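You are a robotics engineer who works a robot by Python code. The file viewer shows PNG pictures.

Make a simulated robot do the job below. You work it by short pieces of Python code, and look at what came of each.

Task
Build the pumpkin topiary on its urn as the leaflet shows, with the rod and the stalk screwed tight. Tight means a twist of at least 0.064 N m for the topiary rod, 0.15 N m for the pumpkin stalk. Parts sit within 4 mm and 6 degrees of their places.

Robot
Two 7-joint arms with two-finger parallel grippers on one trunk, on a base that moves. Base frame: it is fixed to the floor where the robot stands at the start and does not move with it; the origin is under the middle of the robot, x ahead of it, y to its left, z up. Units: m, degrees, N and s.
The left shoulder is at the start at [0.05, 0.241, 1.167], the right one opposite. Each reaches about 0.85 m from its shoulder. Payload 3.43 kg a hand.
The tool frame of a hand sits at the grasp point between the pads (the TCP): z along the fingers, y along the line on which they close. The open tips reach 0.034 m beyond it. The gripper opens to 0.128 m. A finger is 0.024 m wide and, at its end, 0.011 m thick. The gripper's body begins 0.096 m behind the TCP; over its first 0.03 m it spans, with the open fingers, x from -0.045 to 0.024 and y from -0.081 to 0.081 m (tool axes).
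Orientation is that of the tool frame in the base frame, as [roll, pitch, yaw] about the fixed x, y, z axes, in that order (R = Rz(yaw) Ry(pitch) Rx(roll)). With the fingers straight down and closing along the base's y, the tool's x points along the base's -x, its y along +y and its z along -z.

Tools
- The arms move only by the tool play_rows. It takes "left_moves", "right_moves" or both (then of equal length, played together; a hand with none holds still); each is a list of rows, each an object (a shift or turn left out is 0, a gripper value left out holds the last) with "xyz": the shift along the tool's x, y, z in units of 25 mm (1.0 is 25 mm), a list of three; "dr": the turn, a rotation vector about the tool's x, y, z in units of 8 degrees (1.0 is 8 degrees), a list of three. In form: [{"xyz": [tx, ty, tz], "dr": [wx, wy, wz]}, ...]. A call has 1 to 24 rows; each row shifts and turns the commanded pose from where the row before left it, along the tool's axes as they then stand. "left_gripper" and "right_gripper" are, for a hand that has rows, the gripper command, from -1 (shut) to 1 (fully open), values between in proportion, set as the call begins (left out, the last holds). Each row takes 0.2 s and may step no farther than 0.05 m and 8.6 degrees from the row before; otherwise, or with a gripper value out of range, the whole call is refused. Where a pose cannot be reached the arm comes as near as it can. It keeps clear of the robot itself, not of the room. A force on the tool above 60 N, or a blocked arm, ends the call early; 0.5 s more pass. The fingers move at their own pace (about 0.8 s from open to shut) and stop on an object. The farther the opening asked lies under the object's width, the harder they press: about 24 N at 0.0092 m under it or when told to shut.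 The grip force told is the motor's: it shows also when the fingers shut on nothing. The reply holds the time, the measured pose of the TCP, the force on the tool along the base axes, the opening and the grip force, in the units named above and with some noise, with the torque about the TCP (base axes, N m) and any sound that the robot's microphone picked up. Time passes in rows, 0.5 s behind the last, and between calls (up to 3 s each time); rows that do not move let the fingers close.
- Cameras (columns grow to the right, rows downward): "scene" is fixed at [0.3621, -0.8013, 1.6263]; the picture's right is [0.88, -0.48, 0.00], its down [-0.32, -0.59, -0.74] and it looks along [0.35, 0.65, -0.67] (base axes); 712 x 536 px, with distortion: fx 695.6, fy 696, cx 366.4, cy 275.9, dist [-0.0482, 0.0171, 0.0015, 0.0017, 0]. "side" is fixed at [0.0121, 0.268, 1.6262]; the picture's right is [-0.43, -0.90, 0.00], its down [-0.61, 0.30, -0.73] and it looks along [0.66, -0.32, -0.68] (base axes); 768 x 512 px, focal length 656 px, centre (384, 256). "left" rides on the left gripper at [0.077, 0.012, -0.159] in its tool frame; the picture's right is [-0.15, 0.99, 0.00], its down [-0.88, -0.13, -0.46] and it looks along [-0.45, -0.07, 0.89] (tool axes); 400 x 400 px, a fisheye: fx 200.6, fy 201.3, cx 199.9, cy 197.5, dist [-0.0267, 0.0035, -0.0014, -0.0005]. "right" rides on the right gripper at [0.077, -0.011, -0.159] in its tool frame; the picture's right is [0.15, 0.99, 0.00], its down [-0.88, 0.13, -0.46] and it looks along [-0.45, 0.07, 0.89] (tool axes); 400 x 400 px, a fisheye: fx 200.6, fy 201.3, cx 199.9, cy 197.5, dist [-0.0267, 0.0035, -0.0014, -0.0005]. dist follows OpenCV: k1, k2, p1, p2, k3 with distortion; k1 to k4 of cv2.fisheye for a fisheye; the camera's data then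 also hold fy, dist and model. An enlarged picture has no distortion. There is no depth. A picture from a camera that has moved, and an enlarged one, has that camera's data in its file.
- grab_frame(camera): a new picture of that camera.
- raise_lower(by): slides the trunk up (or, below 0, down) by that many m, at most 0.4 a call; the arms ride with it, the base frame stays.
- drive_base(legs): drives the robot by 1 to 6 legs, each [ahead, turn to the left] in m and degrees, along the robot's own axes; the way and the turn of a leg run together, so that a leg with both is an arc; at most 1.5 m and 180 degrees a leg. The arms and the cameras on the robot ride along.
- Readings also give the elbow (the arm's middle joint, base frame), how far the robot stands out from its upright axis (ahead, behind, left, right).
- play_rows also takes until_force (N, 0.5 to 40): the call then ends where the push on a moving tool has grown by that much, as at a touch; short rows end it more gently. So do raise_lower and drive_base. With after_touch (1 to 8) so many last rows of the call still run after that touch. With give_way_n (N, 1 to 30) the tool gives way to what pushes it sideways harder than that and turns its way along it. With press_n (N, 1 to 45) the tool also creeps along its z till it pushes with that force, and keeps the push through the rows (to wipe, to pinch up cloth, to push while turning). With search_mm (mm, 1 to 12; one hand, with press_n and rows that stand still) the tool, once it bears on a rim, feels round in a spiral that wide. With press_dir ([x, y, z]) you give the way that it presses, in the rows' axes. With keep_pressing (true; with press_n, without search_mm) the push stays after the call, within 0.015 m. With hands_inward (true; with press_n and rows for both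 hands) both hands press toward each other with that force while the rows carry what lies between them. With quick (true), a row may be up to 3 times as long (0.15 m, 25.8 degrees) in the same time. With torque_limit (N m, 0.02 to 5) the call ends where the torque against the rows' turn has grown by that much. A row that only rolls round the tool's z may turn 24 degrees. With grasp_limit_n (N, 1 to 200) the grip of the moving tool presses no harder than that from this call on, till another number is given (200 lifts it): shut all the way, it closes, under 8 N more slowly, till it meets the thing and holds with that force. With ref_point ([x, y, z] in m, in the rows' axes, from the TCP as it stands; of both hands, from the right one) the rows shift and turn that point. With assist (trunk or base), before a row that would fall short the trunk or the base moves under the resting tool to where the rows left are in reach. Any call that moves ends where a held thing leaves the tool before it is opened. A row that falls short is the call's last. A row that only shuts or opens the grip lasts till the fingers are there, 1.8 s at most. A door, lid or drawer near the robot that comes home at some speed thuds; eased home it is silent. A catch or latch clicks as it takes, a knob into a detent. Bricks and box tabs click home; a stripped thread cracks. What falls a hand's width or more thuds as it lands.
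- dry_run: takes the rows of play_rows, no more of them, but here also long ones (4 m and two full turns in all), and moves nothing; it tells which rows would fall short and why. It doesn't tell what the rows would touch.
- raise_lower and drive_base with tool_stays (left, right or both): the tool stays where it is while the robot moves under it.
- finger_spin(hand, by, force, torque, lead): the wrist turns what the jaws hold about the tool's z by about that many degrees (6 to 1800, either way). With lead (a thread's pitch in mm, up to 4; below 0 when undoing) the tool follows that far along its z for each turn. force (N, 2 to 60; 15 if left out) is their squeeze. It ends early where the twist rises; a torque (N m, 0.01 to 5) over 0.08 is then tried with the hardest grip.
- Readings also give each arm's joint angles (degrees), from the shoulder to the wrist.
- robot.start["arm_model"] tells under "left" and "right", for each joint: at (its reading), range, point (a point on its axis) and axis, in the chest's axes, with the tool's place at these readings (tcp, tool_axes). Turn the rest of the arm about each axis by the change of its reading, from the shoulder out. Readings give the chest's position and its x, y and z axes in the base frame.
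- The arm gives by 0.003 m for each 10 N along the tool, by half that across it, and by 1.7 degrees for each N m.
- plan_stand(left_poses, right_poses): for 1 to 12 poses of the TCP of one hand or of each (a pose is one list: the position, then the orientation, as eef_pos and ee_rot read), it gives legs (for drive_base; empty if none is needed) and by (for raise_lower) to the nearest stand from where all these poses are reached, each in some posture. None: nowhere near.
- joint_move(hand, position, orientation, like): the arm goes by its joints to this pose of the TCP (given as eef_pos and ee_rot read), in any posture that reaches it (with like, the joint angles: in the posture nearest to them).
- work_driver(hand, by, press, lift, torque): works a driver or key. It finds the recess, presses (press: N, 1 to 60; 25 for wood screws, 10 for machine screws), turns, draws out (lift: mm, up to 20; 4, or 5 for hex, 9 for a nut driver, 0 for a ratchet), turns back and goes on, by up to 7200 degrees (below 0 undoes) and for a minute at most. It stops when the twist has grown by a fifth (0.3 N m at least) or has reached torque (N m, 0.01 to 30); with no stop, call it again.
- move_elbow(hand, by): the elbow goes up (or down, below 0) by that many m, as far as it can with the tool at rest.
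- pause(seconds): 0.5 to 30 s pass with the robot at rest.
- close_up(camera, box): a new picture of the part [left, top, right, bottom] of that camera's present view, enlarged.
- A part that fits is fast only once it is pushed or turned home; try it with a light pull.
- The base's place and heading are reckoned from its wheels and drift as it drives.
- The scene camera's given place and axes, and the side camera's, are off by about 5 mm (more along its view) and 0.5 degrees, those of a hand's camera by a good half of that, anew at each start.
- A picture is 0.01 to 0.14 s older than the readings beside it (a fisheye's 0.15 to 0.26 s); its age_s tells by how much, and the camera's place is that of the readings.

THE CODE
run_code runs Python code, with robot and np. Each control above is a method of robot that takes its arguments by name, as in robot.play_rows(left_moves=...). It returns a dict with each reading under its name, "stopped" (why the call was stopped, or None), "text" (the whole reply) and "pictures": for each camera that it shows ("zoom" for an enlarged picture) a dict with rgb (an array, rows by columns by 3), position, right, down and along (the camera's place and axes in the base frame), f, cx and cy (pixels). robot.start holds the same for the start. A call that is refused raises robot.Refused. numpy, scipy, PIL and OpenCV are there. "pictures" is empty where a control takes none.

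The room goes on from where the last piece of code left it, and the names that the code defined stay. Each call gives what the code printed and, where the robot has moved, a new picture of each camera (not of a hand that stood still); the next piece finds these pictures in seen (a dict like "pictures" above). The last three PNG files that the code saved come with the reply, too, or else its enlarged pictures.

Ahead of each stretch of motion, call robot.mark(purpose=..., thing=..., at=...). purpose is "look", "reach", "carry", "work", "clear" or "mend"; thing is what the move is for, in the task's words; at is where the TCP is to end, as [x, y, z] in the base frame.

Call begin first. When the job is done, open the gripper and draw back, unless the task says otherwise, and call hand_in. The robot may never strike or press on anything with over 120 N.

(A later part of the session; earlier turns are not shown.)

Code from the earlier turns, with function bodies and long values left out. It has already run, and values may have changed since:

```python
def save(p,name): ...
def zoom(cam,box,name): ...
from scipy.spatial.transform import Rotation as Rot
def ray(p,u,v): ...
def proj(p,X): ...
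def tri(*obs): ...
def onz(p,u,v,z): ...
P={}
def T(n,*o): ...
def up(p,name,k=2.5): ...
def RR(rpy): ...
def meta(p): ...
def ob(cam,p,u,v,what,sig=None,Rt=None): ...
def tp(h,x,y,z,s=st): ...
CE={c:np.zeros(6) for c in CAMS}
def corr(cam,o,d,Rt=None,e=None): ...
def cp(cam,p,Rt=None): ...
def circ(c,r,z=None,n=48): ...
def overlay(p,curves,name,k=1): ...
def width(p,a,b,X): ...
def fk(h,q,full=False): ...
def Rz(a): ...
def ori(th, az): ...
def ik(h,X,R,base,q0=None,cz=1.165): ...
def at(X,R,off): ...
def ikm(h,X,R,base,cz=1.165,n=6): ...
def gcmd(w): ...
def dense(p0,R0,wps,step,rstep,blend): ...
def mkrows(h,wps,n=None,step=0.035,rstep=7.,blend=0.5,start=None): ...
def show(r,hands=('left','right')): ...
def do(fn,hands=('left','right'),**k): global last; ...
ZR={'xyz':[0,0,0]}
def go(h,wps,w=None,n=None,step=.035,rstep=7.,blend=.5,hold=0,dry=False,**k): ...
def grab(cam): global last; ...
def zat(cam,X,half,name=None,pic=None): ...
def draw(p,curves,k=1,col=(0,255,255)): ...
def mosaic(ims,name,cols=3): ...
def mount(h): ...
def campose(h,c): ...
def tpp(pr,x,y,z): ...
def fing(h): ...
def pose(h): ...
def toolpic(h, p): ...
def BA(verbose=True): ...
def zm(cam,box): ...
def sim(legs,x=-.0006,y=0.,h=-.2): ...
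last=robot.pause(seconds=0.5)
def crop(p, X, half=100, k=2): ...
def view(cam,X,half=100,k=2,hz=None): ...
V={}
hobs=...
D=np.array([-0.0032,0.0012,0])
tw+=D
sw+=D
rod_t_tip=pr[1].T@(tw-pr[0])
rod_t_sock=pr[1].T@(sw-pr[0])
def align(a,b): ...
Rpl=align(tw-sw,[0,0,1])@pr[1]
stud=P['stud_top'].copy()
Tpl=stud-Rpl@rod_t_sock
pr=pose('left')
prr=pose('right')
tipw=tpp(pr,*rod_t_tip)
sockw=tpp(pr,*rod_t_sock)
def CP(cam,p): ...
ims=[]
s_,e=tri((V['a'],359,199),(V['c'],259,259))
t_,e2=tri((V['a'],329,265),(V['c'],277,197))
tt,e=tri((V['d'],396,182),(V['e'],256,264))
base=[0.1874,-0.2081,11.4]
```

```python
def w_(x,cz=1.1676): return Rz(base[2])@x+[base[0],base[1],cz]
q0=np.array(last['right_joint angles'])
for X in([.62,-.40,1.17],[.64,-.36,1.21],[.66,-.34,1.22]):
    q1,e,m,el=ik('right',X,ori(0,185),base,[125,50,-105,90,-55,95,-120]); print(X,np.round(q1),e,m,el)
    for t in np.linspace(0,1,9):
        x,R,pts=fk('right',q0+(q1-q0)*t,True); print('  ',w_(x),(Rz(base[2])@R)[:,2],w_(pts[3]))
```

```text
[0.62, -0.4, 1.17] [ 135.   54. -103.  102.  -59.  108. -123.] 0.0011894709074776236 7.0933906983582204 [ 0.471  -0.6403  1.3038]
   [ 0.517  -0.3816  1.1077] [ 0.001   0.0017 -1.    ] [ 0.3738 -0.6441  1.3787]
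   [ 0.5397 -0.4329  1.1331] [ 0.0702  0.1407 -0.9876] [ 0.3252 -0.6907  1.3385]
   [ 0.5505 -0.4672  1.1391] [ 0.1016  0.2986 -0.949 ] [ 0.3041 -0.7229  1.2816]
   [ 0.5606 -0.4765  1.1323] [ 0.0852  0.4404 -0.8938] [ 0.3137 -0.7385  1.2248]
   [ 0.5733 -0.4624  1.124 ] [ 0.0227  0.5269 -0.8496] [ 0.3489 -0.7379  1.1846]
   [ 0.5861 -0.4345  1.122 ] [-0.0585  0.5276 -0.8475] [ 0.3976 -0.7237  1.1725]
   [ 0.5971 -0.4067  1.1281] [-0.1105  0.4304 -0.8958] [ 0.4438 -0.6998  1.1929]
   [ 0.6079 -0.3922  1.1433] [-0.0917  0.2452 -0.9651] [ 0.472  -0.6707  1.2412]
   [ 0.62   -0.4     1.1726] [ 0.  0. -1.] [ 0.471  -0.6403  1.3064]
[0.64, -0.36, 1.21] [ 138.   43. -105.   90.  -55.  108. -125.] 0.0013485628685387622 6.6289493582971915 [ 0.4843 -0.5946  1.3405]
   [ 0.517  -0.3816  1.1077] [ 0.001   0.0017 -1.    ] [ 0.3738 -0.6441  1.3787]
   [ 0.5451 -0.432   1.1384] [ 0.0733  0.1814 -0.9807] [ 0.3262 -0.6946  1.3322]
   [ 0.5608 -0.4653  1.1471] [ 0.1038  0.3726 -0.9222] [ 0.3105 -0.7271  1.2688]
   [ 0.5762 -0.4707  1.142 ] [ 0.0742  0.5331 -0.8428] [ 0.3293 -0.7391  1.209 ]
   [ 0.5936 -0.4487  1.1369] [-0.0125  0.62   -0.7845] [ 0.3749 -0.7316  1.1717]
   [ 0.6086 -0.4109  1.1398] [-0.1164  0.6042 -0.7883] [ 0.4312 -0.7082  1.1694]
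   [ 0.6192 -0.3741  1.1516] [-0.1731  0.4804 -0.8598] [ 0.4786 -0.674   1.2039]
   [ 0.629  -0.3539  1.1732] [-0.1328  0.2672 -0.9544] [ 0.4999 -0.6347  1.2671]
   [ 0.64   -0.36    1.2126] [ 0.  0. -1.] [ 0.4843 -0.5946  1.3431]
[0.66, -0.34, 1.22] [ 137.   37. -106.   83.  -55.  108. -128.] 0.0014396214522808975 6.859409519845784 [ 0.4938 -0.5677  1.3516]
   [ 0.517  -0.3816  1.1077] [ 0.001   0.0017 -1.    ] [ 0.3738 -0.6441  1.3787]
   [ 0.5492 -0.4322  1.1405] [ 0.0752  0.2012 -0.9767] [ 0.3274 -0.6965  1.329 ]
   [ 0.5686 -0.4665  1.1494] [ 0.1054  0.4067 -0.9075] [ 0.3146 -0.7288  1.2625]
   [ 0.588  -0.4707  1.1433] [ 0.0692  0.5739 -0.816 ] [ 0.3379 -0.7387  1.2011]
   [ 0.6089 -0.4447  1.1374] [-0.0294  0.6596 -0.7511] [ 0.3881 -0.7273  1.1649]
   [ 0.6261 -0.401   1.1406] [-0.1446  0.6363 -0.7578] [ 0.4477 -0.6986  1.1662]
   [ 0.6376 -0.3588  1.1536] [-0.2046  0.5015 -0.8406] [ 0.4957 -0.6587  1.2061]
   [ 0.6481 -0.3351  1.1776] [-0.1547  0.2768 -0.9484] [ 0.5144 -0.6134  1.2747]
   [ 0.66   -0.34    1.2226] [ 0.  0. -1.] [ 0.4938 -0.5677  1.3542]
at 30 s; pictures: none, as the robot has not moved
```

```python
X=[.64,-.435,1.195]
q1,e,m,el=ik('right',X,ori(0,185),base,[125,50,-105,90,-55,95,-120]); print(np.round(q1),e,m,el)
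robot.mark(purpose='reach',thing='topiary rod',at=[.726,-.312,1.13])
r=do('joint_move',hand='right',position=X,orientation=Rot.from_matrix(ori(0,185)).as_euler('xyz',degrees=True).tolist(),like=q1.tolist())
last=robot.pause(seconds=0.5)
pr=pose('left');prr=pose('right'); tipw=tpp(pr,*rod_t_tip); sockw=tpp(pr,*rod_t_sock); print(tipw,sockw)
ims=[]
for n,cam,X in[('a','scene',stud),('c','right',stud),('d','scene',tipw),('e','side',tipw),('f','right',tipw)]:
    V[n]=CP(cam,view(cam,X,84,3)); q=V[n]; print(n,proj(q,sockw),proj(q,X))
    ims.append(draw(q,[X,stud,circ(sockw,.006)]))
mosaic(ims,'a.png',3)
```

```text
[ 139.   54. -106.   94.  -60.  112. -132.] 0.0014813006179826616 2.8644382782860163 [ 0.4624 -0.6445  1.3086]
t 35.7 stopped: None chest [0.1876, -0.2082, 1.1679]
left [0.7173, -0.3047, 1.0412] [179.6, -69.7, -44.2] F [-0.6, -0.4, 0.1] T [-0.01, 0.01, -0.01] open 0.0115 23.9 q [81.6, 12.0, -89.3, 101.7, -154.0, 39.1, 61.9]
right [0.6409, -0.4348, 1.1956] [-179.9, 0.0, -174.9] F [0.0, 1.0, 0.1] T [-0.01, 0.0, 0.01] open 0.1281 0.0 q [140.2, 54.1, -108.1, 94.6, -59.2, 110.8, -132.4]
[ 0.7257 -0.3122  1.1683] [ 0.7263 -0.3129  0.91  ]
a [377.8145 121.1354] [355.8844 196.421 ]
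c [274.928  273.4939] [271.0623 239.8881]
d [  93.0129 3103.2197] [392.0807 177.6107]
e [-142.7997 2697.4507] [261.0513 252.7453]
f [ -421.1192 -1229.2002] [276.1765 239.1659]
at 36 s; pictures: scene, right, side, a.png
```

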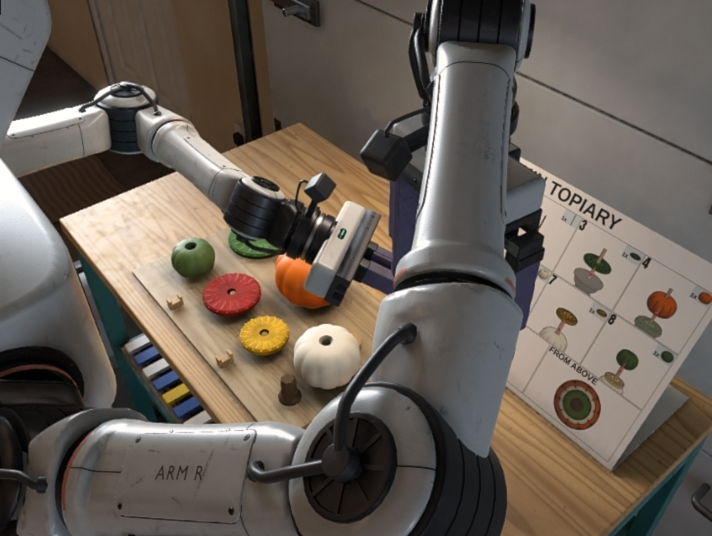

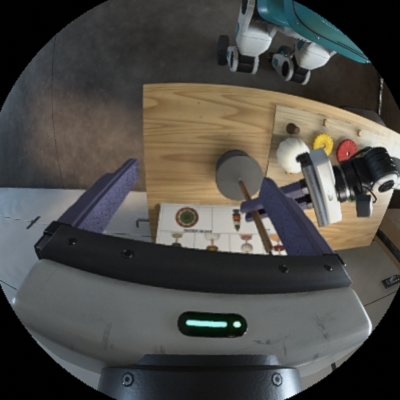

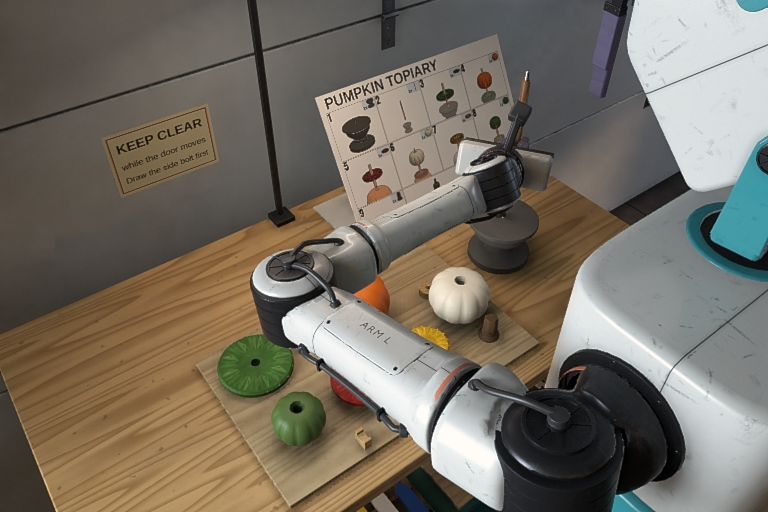

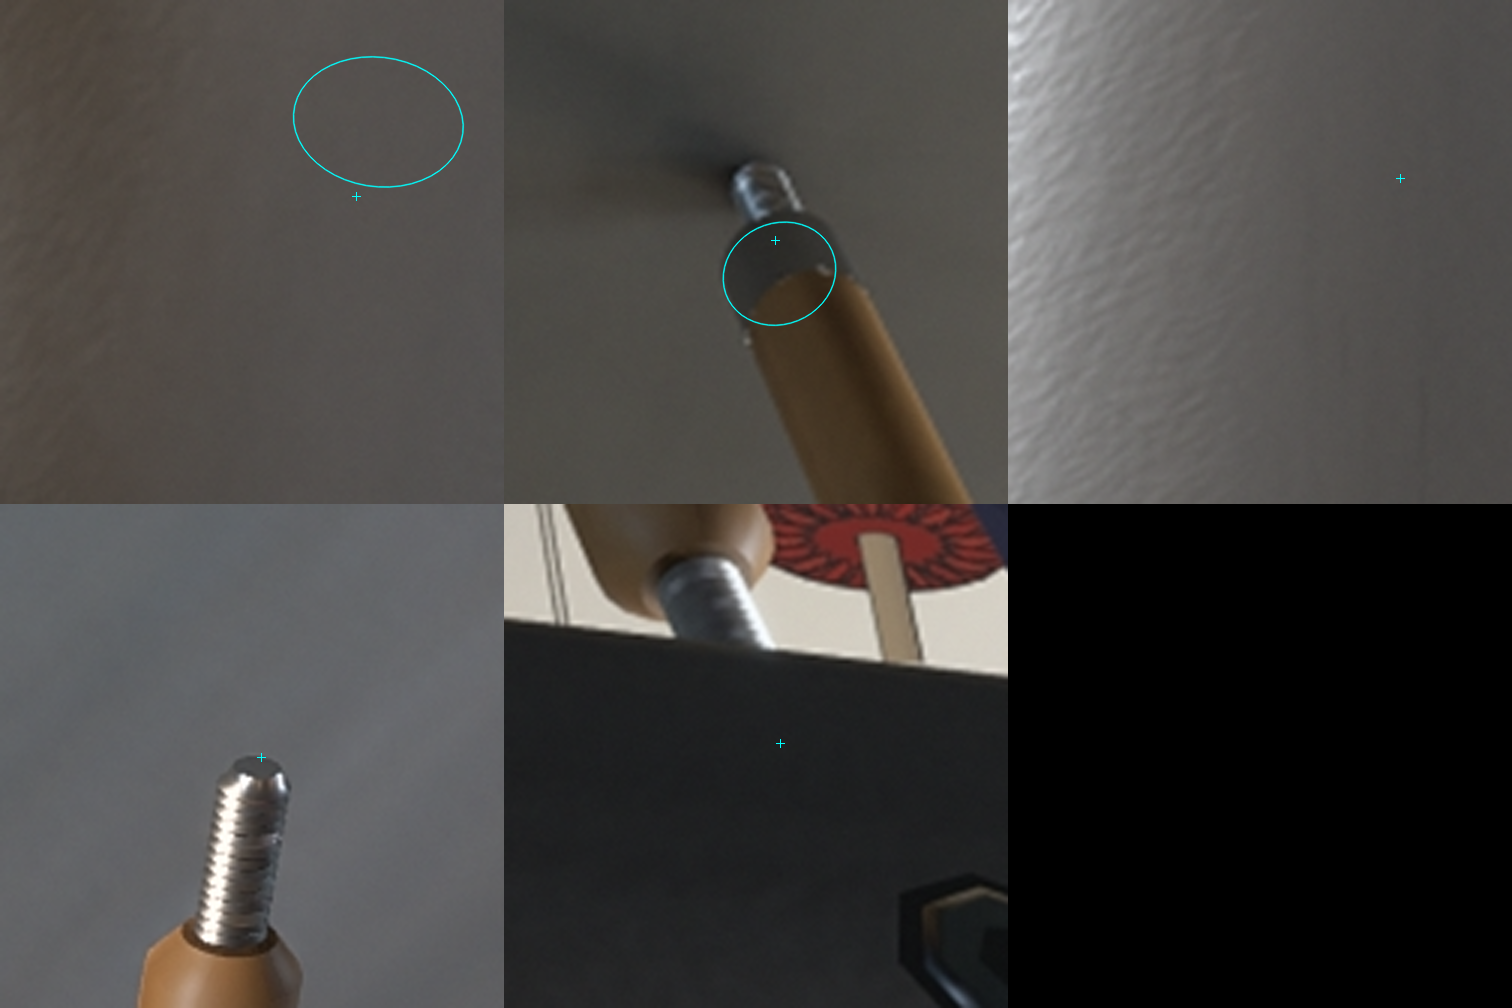

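```python
def relrows(h,ds):
    R=pose(h)[1]; return [{'xyz':(R.T@np.array(d,float)/.025).tolist()} for d in ds]
def rel(h,ds,hold=0,w=None,**k):
    a={h+'_moves':relrows(h,ds)+[ZR]*hold}
    if w is not None: a[h+'_gripper']=gcmd(w)
    return do('play_rows',(h,),**a,**k)
robot.mark(purpose='carry',thing='topiary rod',at=(Tpl-[0,0,.003]).tolist())
Ve0=V['e']; uv0=(258,265)
r=rel('left',[[-.0008,.0016,-.003],[0,0,-.002]]+[[0,0,-.001]]*16,until_force=2.5)
last=robot.pause(seconds=0.5); show(last,('left',))
pr=pose('left'); tipw=tpp(pr,*rod_t_tip); sockw=tpp(pr,*rod_t_sock); print(tipw,sockw)
ims=[]
for n,cam,X in[('c','right',stud),('e','side',tipw),('b','side',stud)]:
    V[n]=CP(cam,view(cam,X,84,3)); q=V[n]; print(n,proj(q,sockw),proj(q,X))
    ims.append(draw(q,[X,stud,circ(sockw,.006)]))
mosaic(ims,'a.png',3)
```

```text
t 40.1 stopped: stopped in row 17 (left hand): the force on the tool changed by as much as was asked; the commanded pose now lies on the row's line, as far along as the tool got chest [0.1875, -0.2081, 1.1679]
left [0.7157, -0.3029, 1.024] [179.8, -69.7, -44.5] F [0.0, -1.2, -0.2] T [0.07, 0.04, -0.01] open 0.0115 24.4 q [78.7, 12.2, -89.5, 101.4, -156.9, 38.6, 61.7]
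  > left joints allow a turn about the tool's z of: [260.0, -170.0]
  > stopped in row 17 (left hand): the force on the tool changed by as much as was asked; the commanded pose now lies on the row's line, as far along as the tool got
t 40.6 stopped: None chest [0.1874, -0.2083, 1.1679]
left [0.7158, -0.3028, 1.024] [179.7, -69.7, -44.4] F [0.3, -2.7, 0.3] T [0.03, 0.0, 0.0] open 0.0115 24.0 q [78.7, 12.2, -89.5, 101.4, -156.8, 38.4, 61.7]
  > left_mean force: [0.17, -1.05, 0.68]
  > right_mean force: [-0.29, -0.1, -0.53]
[ 0.7241 -0.3109  1.1497] [ 0.7243 -0.3116  0.8913]
c [262.0814 192.3274] [271.7456 238.3055]
e [-132.2977 2643.3677] [260.1674 253.4371]
b [245.7023 336.3677] [248.6275 253.68  ]
at 41 s; pictures: scene, left, side, a.png
```

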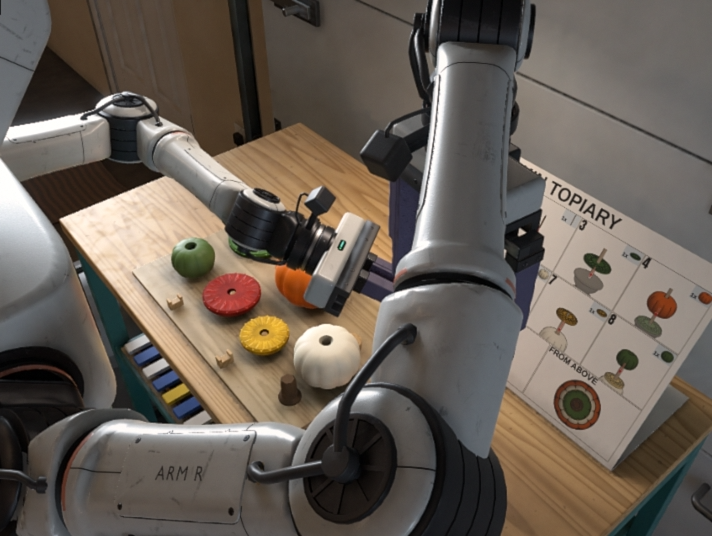

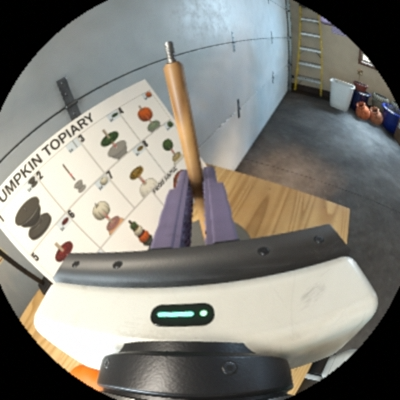

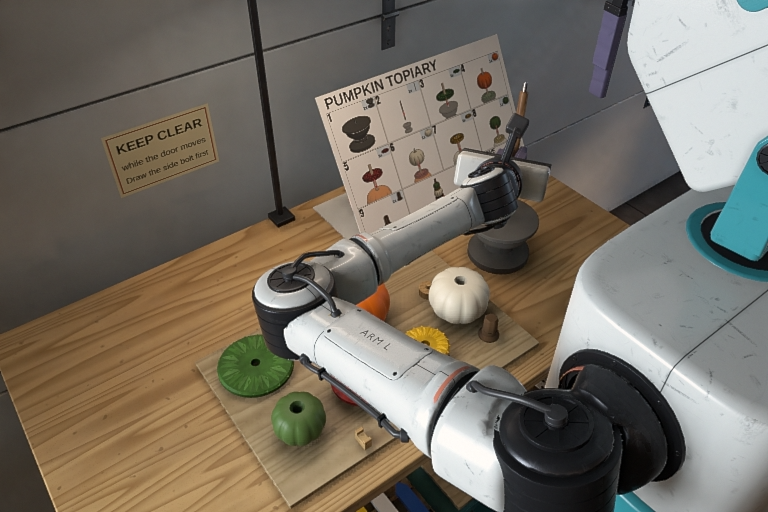

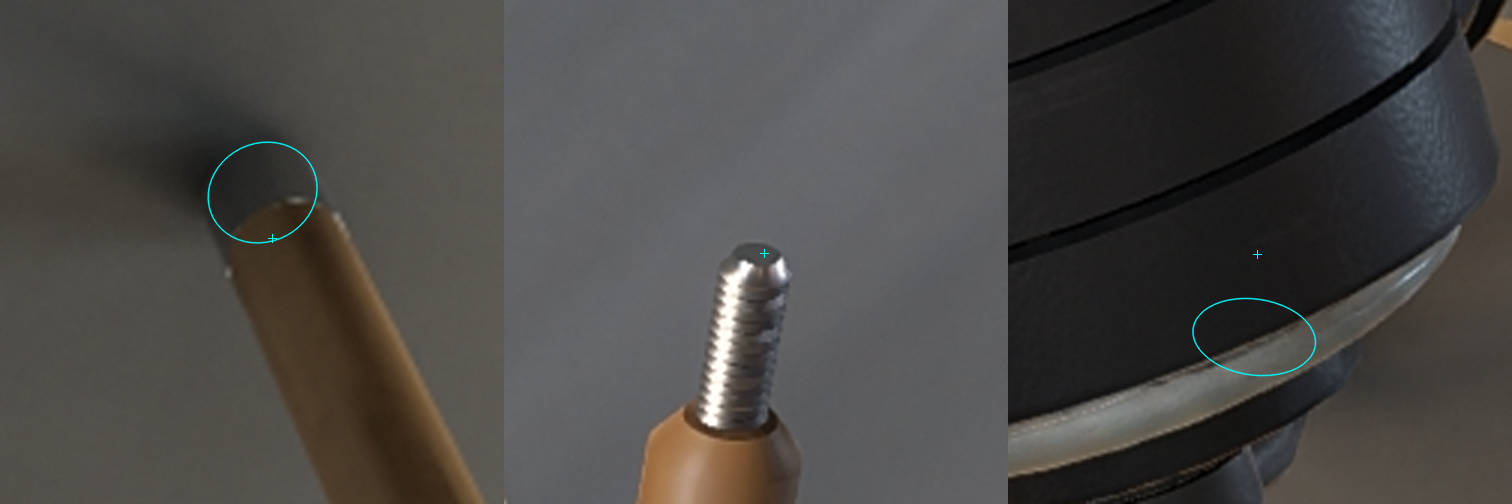

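```python
AX=np.array([.7247,-.3108])
Rr=ori(0,185)
robot.mark(purpose='reach',thing='topiary rod',at=[*AX,1.125])
wps=[(np.array([*AX,1.205]),Rr),(np.array([*AX,1.16]),Rr)]
t=robot.dry_run(right_moves=mkrows('right',wps,step=.025,blend=.3))['text']; print(t)
if 'every row' in t:
    r=go('right',wps,w=.04,step=.025,blend=.3,hold=2)
    show(last,('left',))
    z=CP('right',zat('right',tipw-[0,0,.02],40)); V['e']=CP('side',zat('side',tipw,43)); V['l']=CP('left',zat('left',tipw-[0,0,.01],50))
    cur=fing('right')+[np.array([tipw,sockw]),tipw]
    mosaic([draw(z,cur,2),draw(V['l'],cur,2)],'a.png'); mosaic([draw(V['e'],cur,1.5)],'b.png')
    print(pose('right')[0],proj(z,tipw)*2)
```

```text
every row is in reach
t 42.8 stopped: None chest [0.1874, -0.2083, 1.1679]
right [0.7243, -0.3115, 1.1609] [-179.9, 0.1, -175.0] F [-0.4, 0.3, -0.4] T [0.01, 0.02, 0.0] open 0.0396 0.1 q [126.8, 30.8, -107.5, 73.8, -60.9, 101.2, -132.9]
  > left_mean force: [-0.88, -2.3, 0.11]
  > right_mean force: [0.59, 0.02, -0.51]
  > right joints allow a turn about the tool's z of: [320.0, -40.0]
t 42.8 stopped: None chest [0.1874, -0.2083, 1.1679]
left [0.7158, -0.3027, 1.024] [179.7, -69.7, -44.4] F [-0.7, -2.5, 0.6] T [0.1, 0.04, -0.02] open 0.0115 23.9 q [78.7, 12.3, -89.5, 101.3, -156.7, 38.4, 61.7]
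  > left_mean force: [-0.88, -2.3, 0.11]
  > right_mean force: [0.59, 0.02, -0.51]
  > right joints allow a turn about the tool's z of: [320.0, -40.0]
[ 0.7239 -0.3112  1.1605] [421.1715 477.9674]
at 43 s; pictures: scene, right, side, a.png, b.png
```

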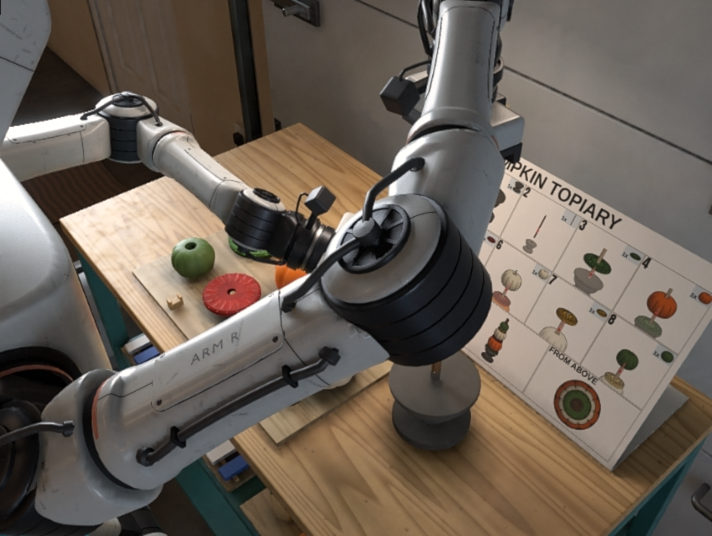

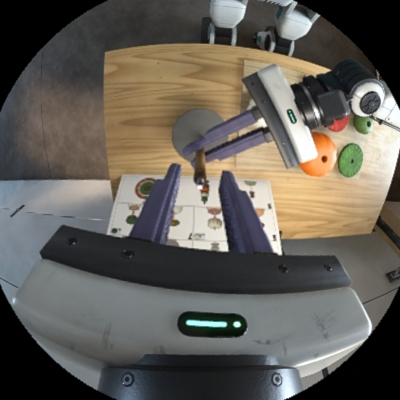

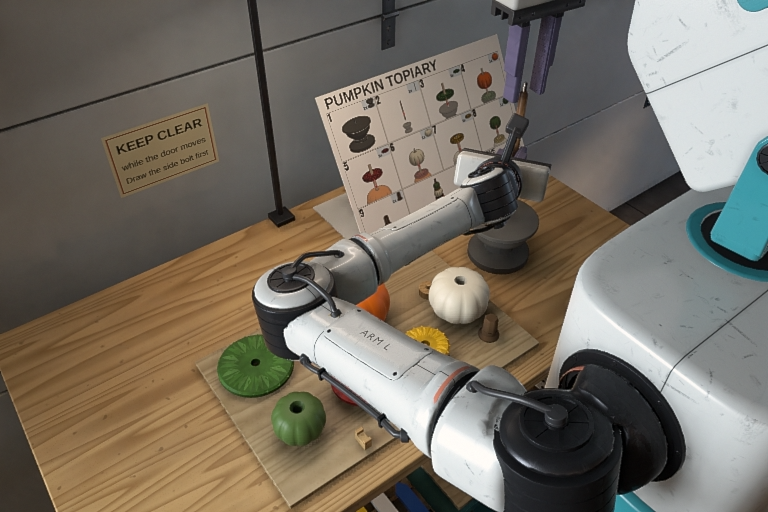

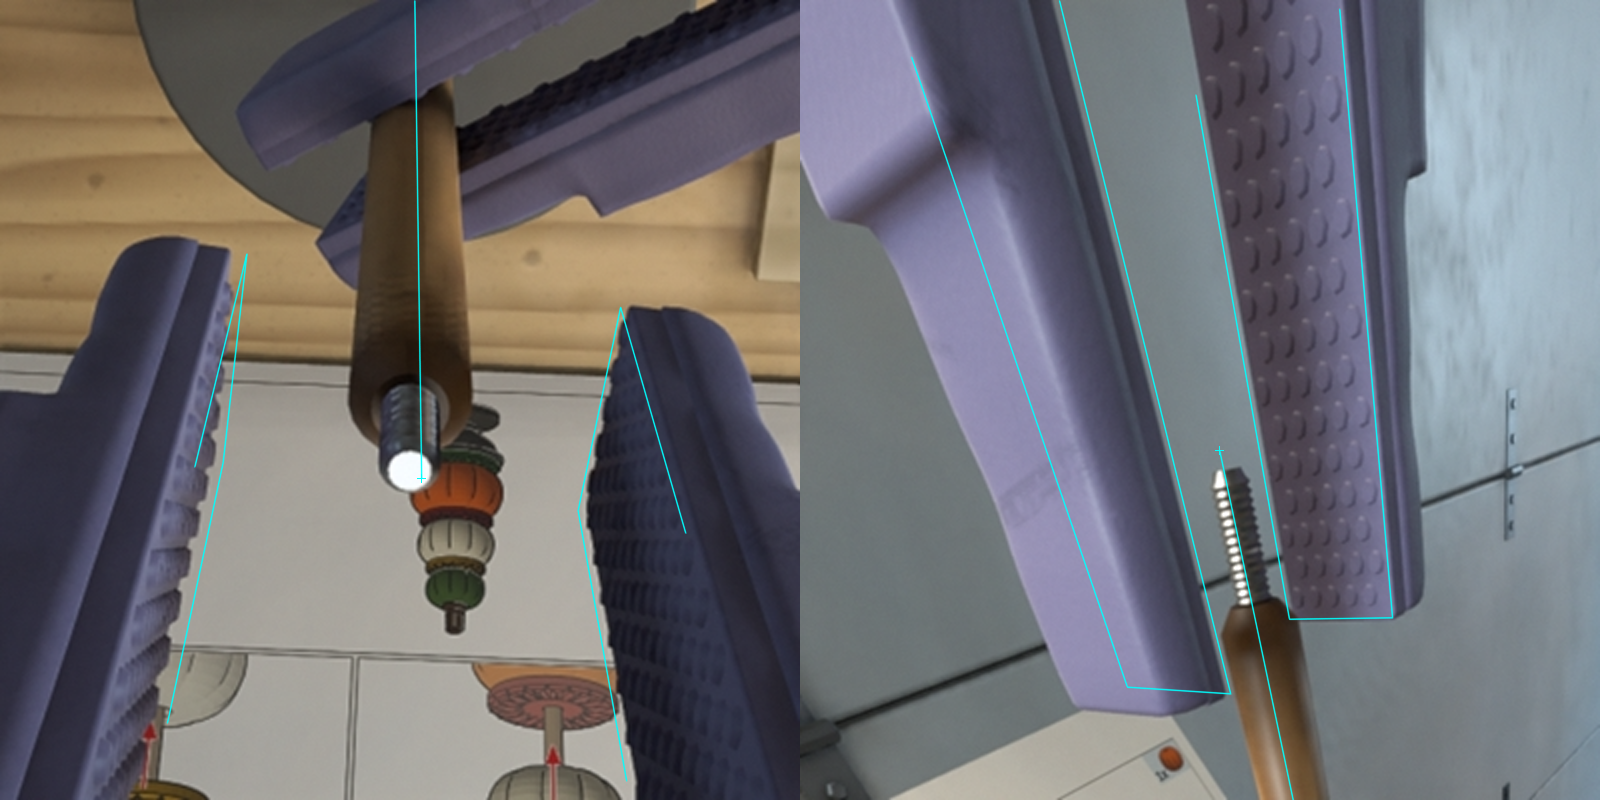

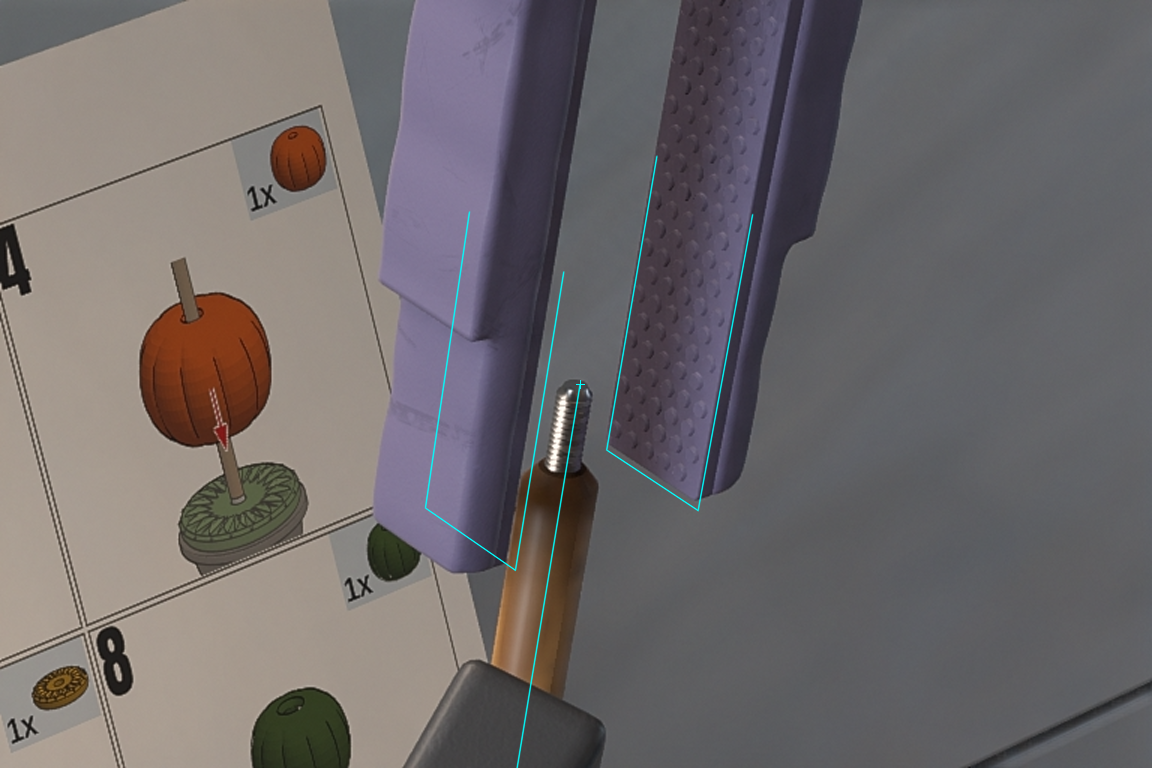

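```python
r=rel('right',[[0,-.0002,-.01],[0,0,-.018],[0,0,-.01]])
r=do('play_rows',right_moves=[ZR,ZR],right_gripper=-1)
Rs=ori(48,-45)
corner=np.array([-.012,0,.034])
Cs=np.array([.724,-.3115,.8868])-Rz(-45)[:,0]*.022
Ts=Cs-Rs@corner; print(Ts)
robot.mark(purpose='reach',thing='urn',at=Ts.tolist())
pL,RL=pose('left')
rows=[ZR]+mkrows('left',[(Ts+[0,0,.008],Rs)],step=.025)
t=robot.dry_run(left_moves=rows)['text'];print(t)
if 'every row' in t and 0.009<last['right_opening']<0.013:
    r=do('play_rows',left_moves=rows,left_gripper=gcmd(.066))
```

```text
t 43.9 stopped: None chest [0.1879, -0.2079, 1.1686]
right [0.7251, -0.3109, 1.1223] [-179.9, 0.1, -175.0] F [0.2, 0.0, 0.3] T [0.0, 0.0, 0.01] open 0.0396 0.2 q [124.8, 32.9, -109.7, 79.2, -62.1, 96.0, -131.2]
  > right joints allow a turn about the tool's z of: [310.0, -40.0]
t 45.0 stopped: None chest [0.1879, -0.2079, 1.1686]
left [0.7159, -0.3026, 1.024] [179.6, -69.7, -44.1] F [-2.1, -1.6, 0.7] T [0.05, 0.03, -0.01] open 0.0115 23.6 q [78.5, 12.3, -89.5, 101.4, -156.9, 38.5, 61.8]
right [0.7252, -0.3112, 1.1227] [-179.9, 0.1, -175.0] F [0.5, -1.1, -0.4] T [-0.04, -0.03, -0.04] open 0.0123 24.1 q [124.8, 32.9, -109.6, 79.1, -62.1, 96.1, -131.1]
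  > left_mean force: [-1.13, -2.24, 0.4]
  > right_mean force: [0.12, -0.26, -0.13]
  > right joints allow a turn about the tool's z of: [310.0, -40.0]
[ 0.6963 -0.2838  0.9185]
every row is in reach
t 47.5 stopped: None chest [0.1872, -0.2088, 1.1657]
left [0.6963, -0.2833, 0.927] [179.7, -47.8, -45.0] F [1.2, -0.1, -0.6] T [-0.01, -0.02, -0.03] open 0.0662 0.0 q [86.6, 8.5, -100.6, 95.9, -130.0, 41.9, 50.6]
right [0.7252, -0.3114, 1.1226] [-179.9, 0.1, -175.0] F [-0.7, -1.8, -0.7] T [-0.04, -0.06, 0.0] open 0.0123 23.8 q [125.0, 32.8, -109.5, 78.8, -62.0, 96.4, -131.3]
  > left joints allow a turn about the tool's z of: [300.0, -180.0]
at 47 s; pictures: scene, right, left, side
```

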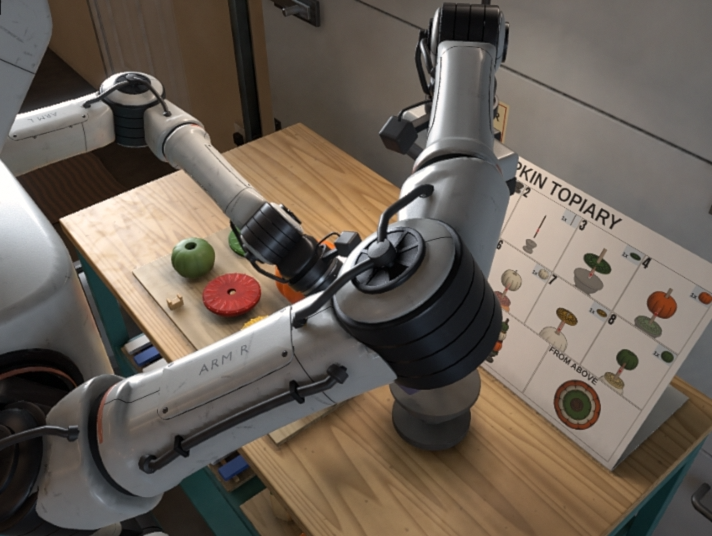

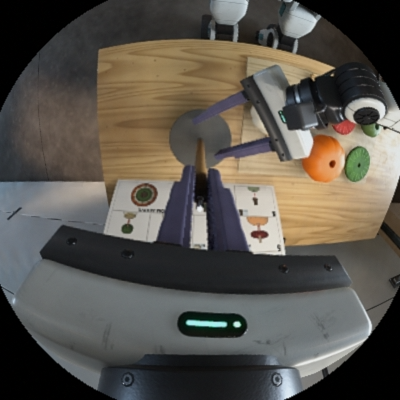

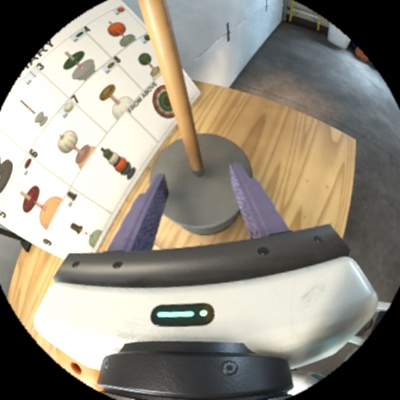

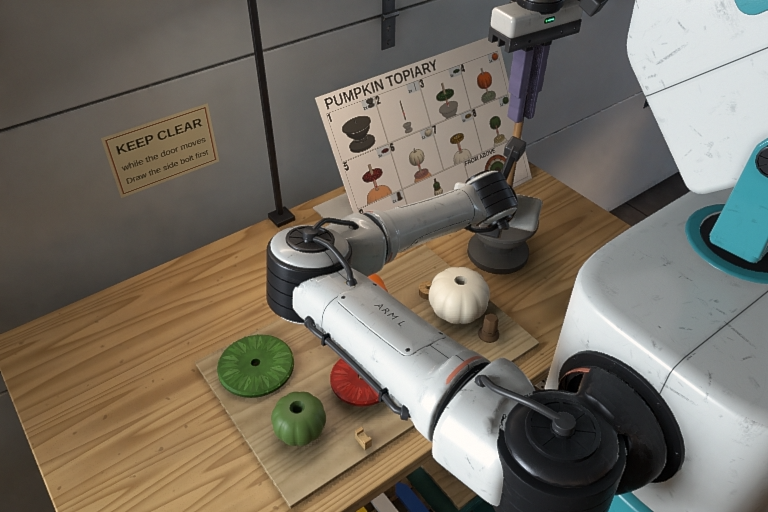

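```python
robot.mark(purpose='work',thing='urn',at=Ts.tolist())
RL=pose('left')[1]
r=do('play_rows',left_moves=[ZR]*6,press_n=6,press_dir=(RL.T@np.array([0,0,-1.])).tolist(),keep_pressing=True)
pr=pose('left'); print(tpp(pr,*corner))
UB=np.array([.724,-.3115,.8868])
z0=CP('left',zat('left',UB+[0,0,.008],20)); 
mosaic([draw(z0,[circ(UB,.006)],2),draw(z0,[],2)],'a.png')
```

```text
t 48.8 stopped: None chest [0.1868, -0.2086, 1.1659]
left [0.6965, -0.2835, 0.9203] [-180.0, -48.2, -45.2] F [0.3, -0.6, 6.1] T [-0.06, -0.12, 0.02] open 0.0662 0.0 q [85.1, 8.5, -100.8, 95.6, -132.2, 41.4, 51.0]
right [0.725, -0.3113, 1.1226] [-179.9, 0.2, -175.0] F [0.8, -2.3, 0.4] T [-0.04, -0.04, -0.02] open 0.0123 24.1 q [125.0, 32.8, -109.5, 78.9, -62.0, 96.4, -131.3]
  > left_mean force: [-0.14, 0.09, 1.61]
  > left_still pressing with: 6
  > right_mean force: [-0.34, -1.92, 0.02]
  > left joints allow a turn about the tool's z of: [290.0, -180.0]
[ 0.7095 -0.2953  0.8889]
at 49 s; pictures: scene, left, side, a.png
```

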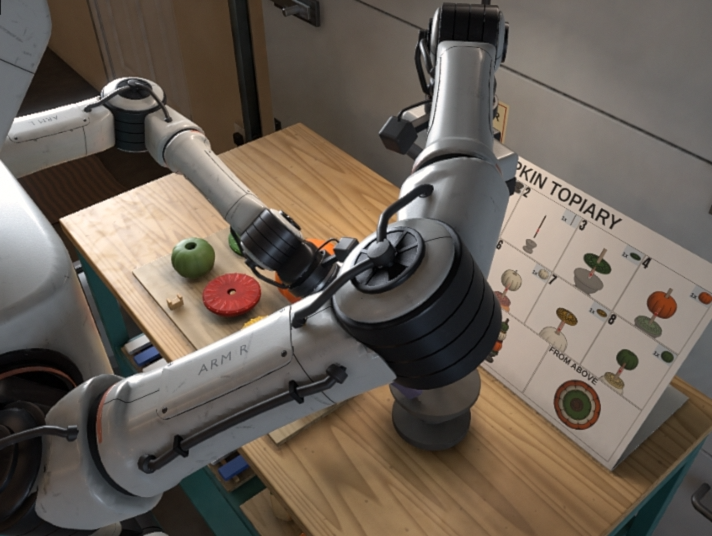

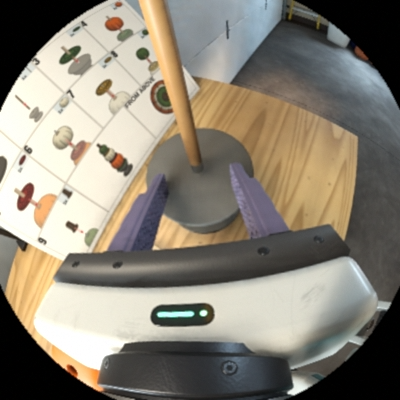

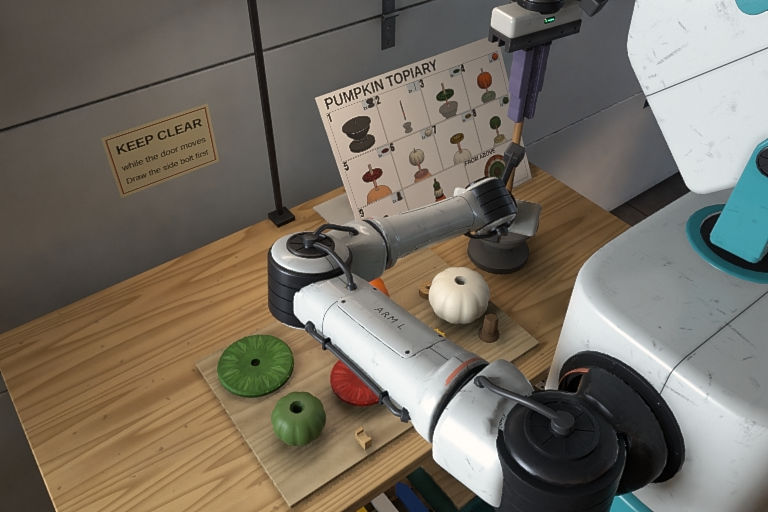

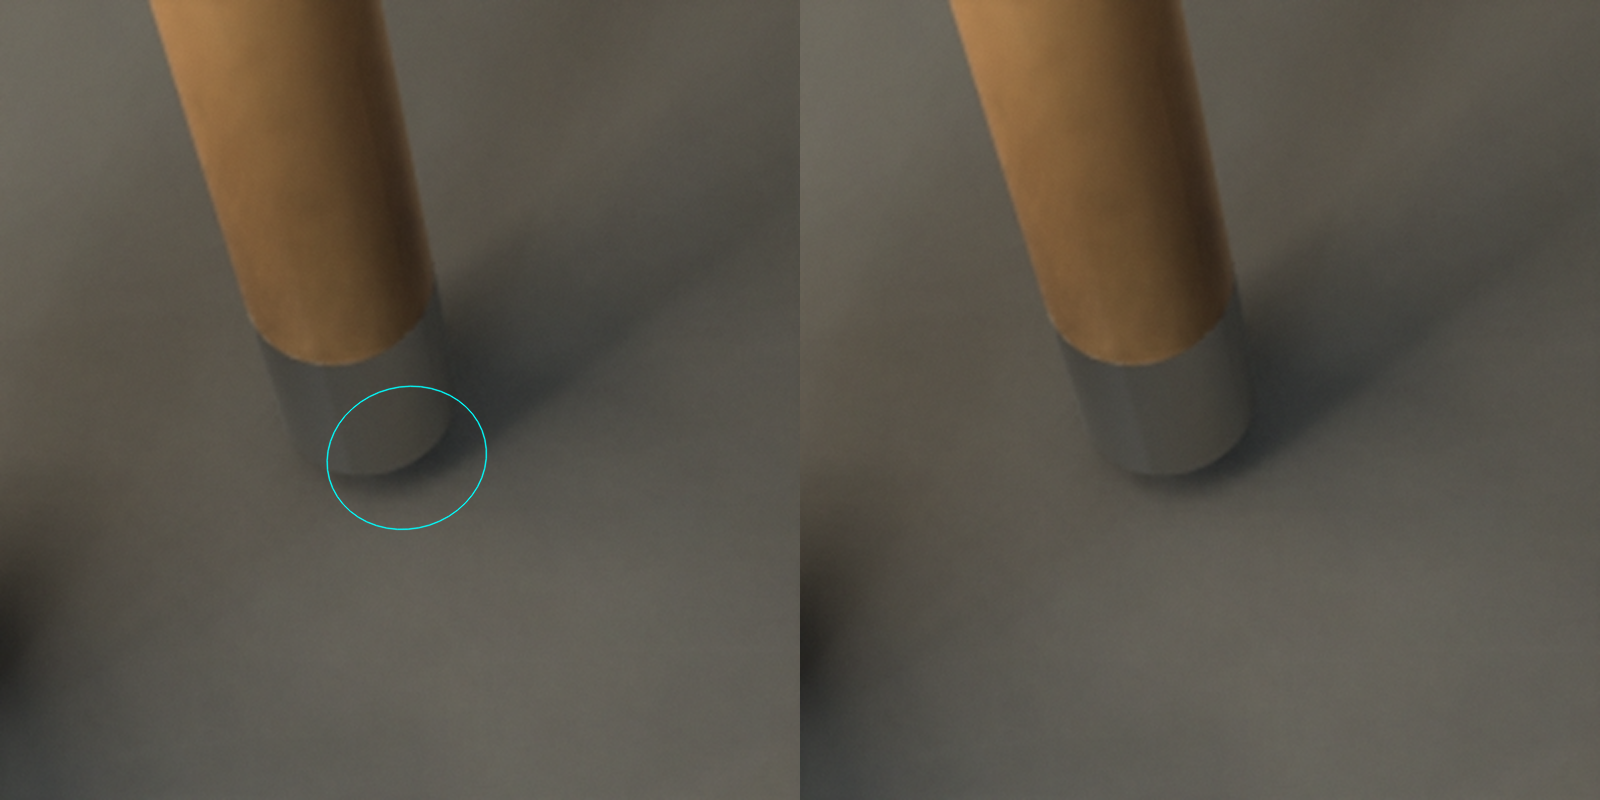

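```python
robot.mark(purpose='work',thing='topiary rod',at=[.7245,-.3118,1.119])
rows=relrows('right',[[0,-.0006,-.0001]]); rows[0]['dr']=[0,0,1]
rows+=[{'xyz':[0,0,0],'dr':[0,0,2.5]}]*2+[ZR]*3
r=do('play_rows',right_moves=rows,torque_limit=0.12)
```

```text
t 50.1 stopped: None chest [0.1875, -0.2081, 1.1679]
left [0.6966, -0.2832, 0.9203] [-180.0, -48.3, -45.2] F [0.3, -0.8, 5.5] T [-0.03, -0.13, 0.02] open 0.0662 0.0 q [84.8, 8.5, -100.9, 95.5, -132.7, 41.2, 51.1]
right [0.725, -0.3112, 1.1225] [179.9, 0.1, 137.2] F [0.8, -0.5, 0.6] T [-0.04, 0.0, 0.02] open 0.0123 24.0 q [128.8, 31.6, -116.2, 79.2, -57.8, 92.9, -85.0]
  > left_mean force: [0.13, -0.19, 5.78]
  > left_still pressing with: 6
  > right_mean force: [0.69, -0.16, -0.16]
  > right joints allow a turn about the tool's z of: [270.0, -90.0]
at 50 s; pictures: scene, right, side
```

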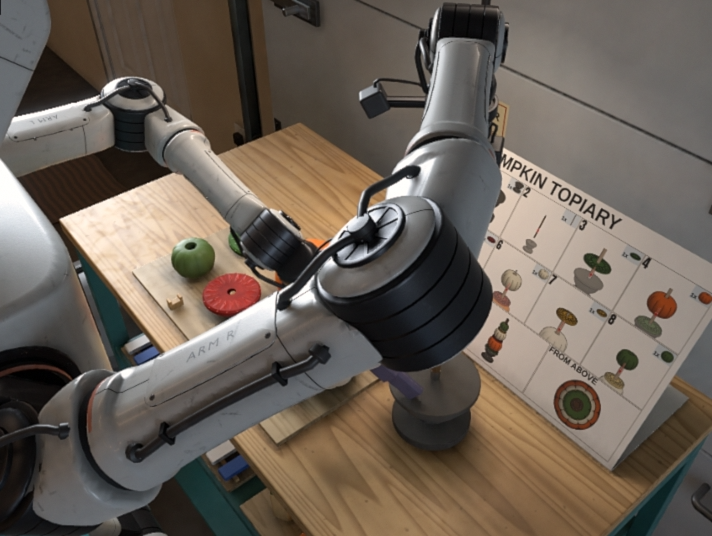

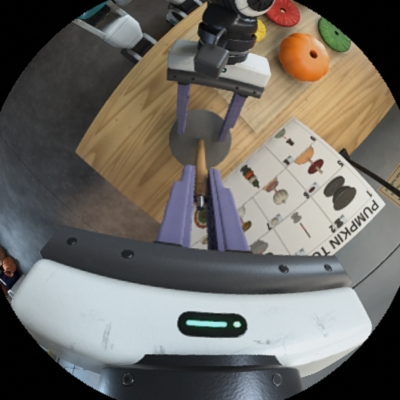

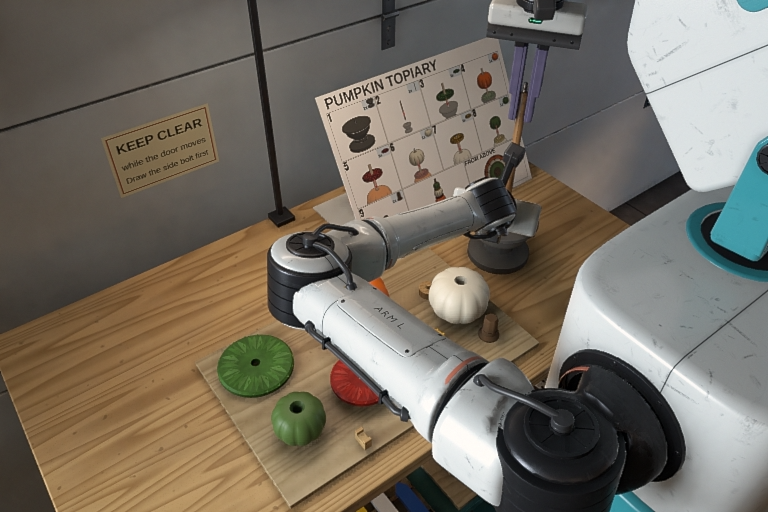

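```python
r=do('finger_spin',hand='right',by=1800,force=18,torque=0.11,lead=1.0)
z1=CP('left',zat('left',UB+[0,0,.008],20)); 
mosaic([draw(z0,[circ(UB,.006)],2),draw(z1,[circ(UB,.006)],2)],'a.png')
V['e2']=CP('side',zat('side',tipw,43)); mosaic([draw(V['e2'],[tipw],1.5)],'b.png')
```

```text
t 111.3 stopped: the twist at the wrist rose to the torque asked for chest [0.1874, -0.2081, 1.1679]
left [0.6964, -0.2831, 0.9203] [-180.0, -48.3, -45.2] F [-0.3, -0.2, 5.7] T [-0.05, -0.1, -0.03] open 0.0662 0.1 q [84.8, 8.5, -100.9, 95.5, -132.7, 41.2, 51.1]
right [0.7248, -0.3121, 1.1213] [179.9, 0.2, 66.0] F [0.3, -0.2, 0.1] T [-0.02, 0.01, -0.02] open 0.0208 0.0 q [102.4, 33.7, -74.0, 79.2, -83.5, 114.3, -6.4]
  > left_mean force: [0.04, -0.24, 5.81]
  > left_still pressing with: 6
  > right_mean force: [0.08, 0.38, -0.7]
  > fingers rolled: 1384.0
  > strokes: 11
at 111 s; pictures: scene, right, side, a.png, b.png
```

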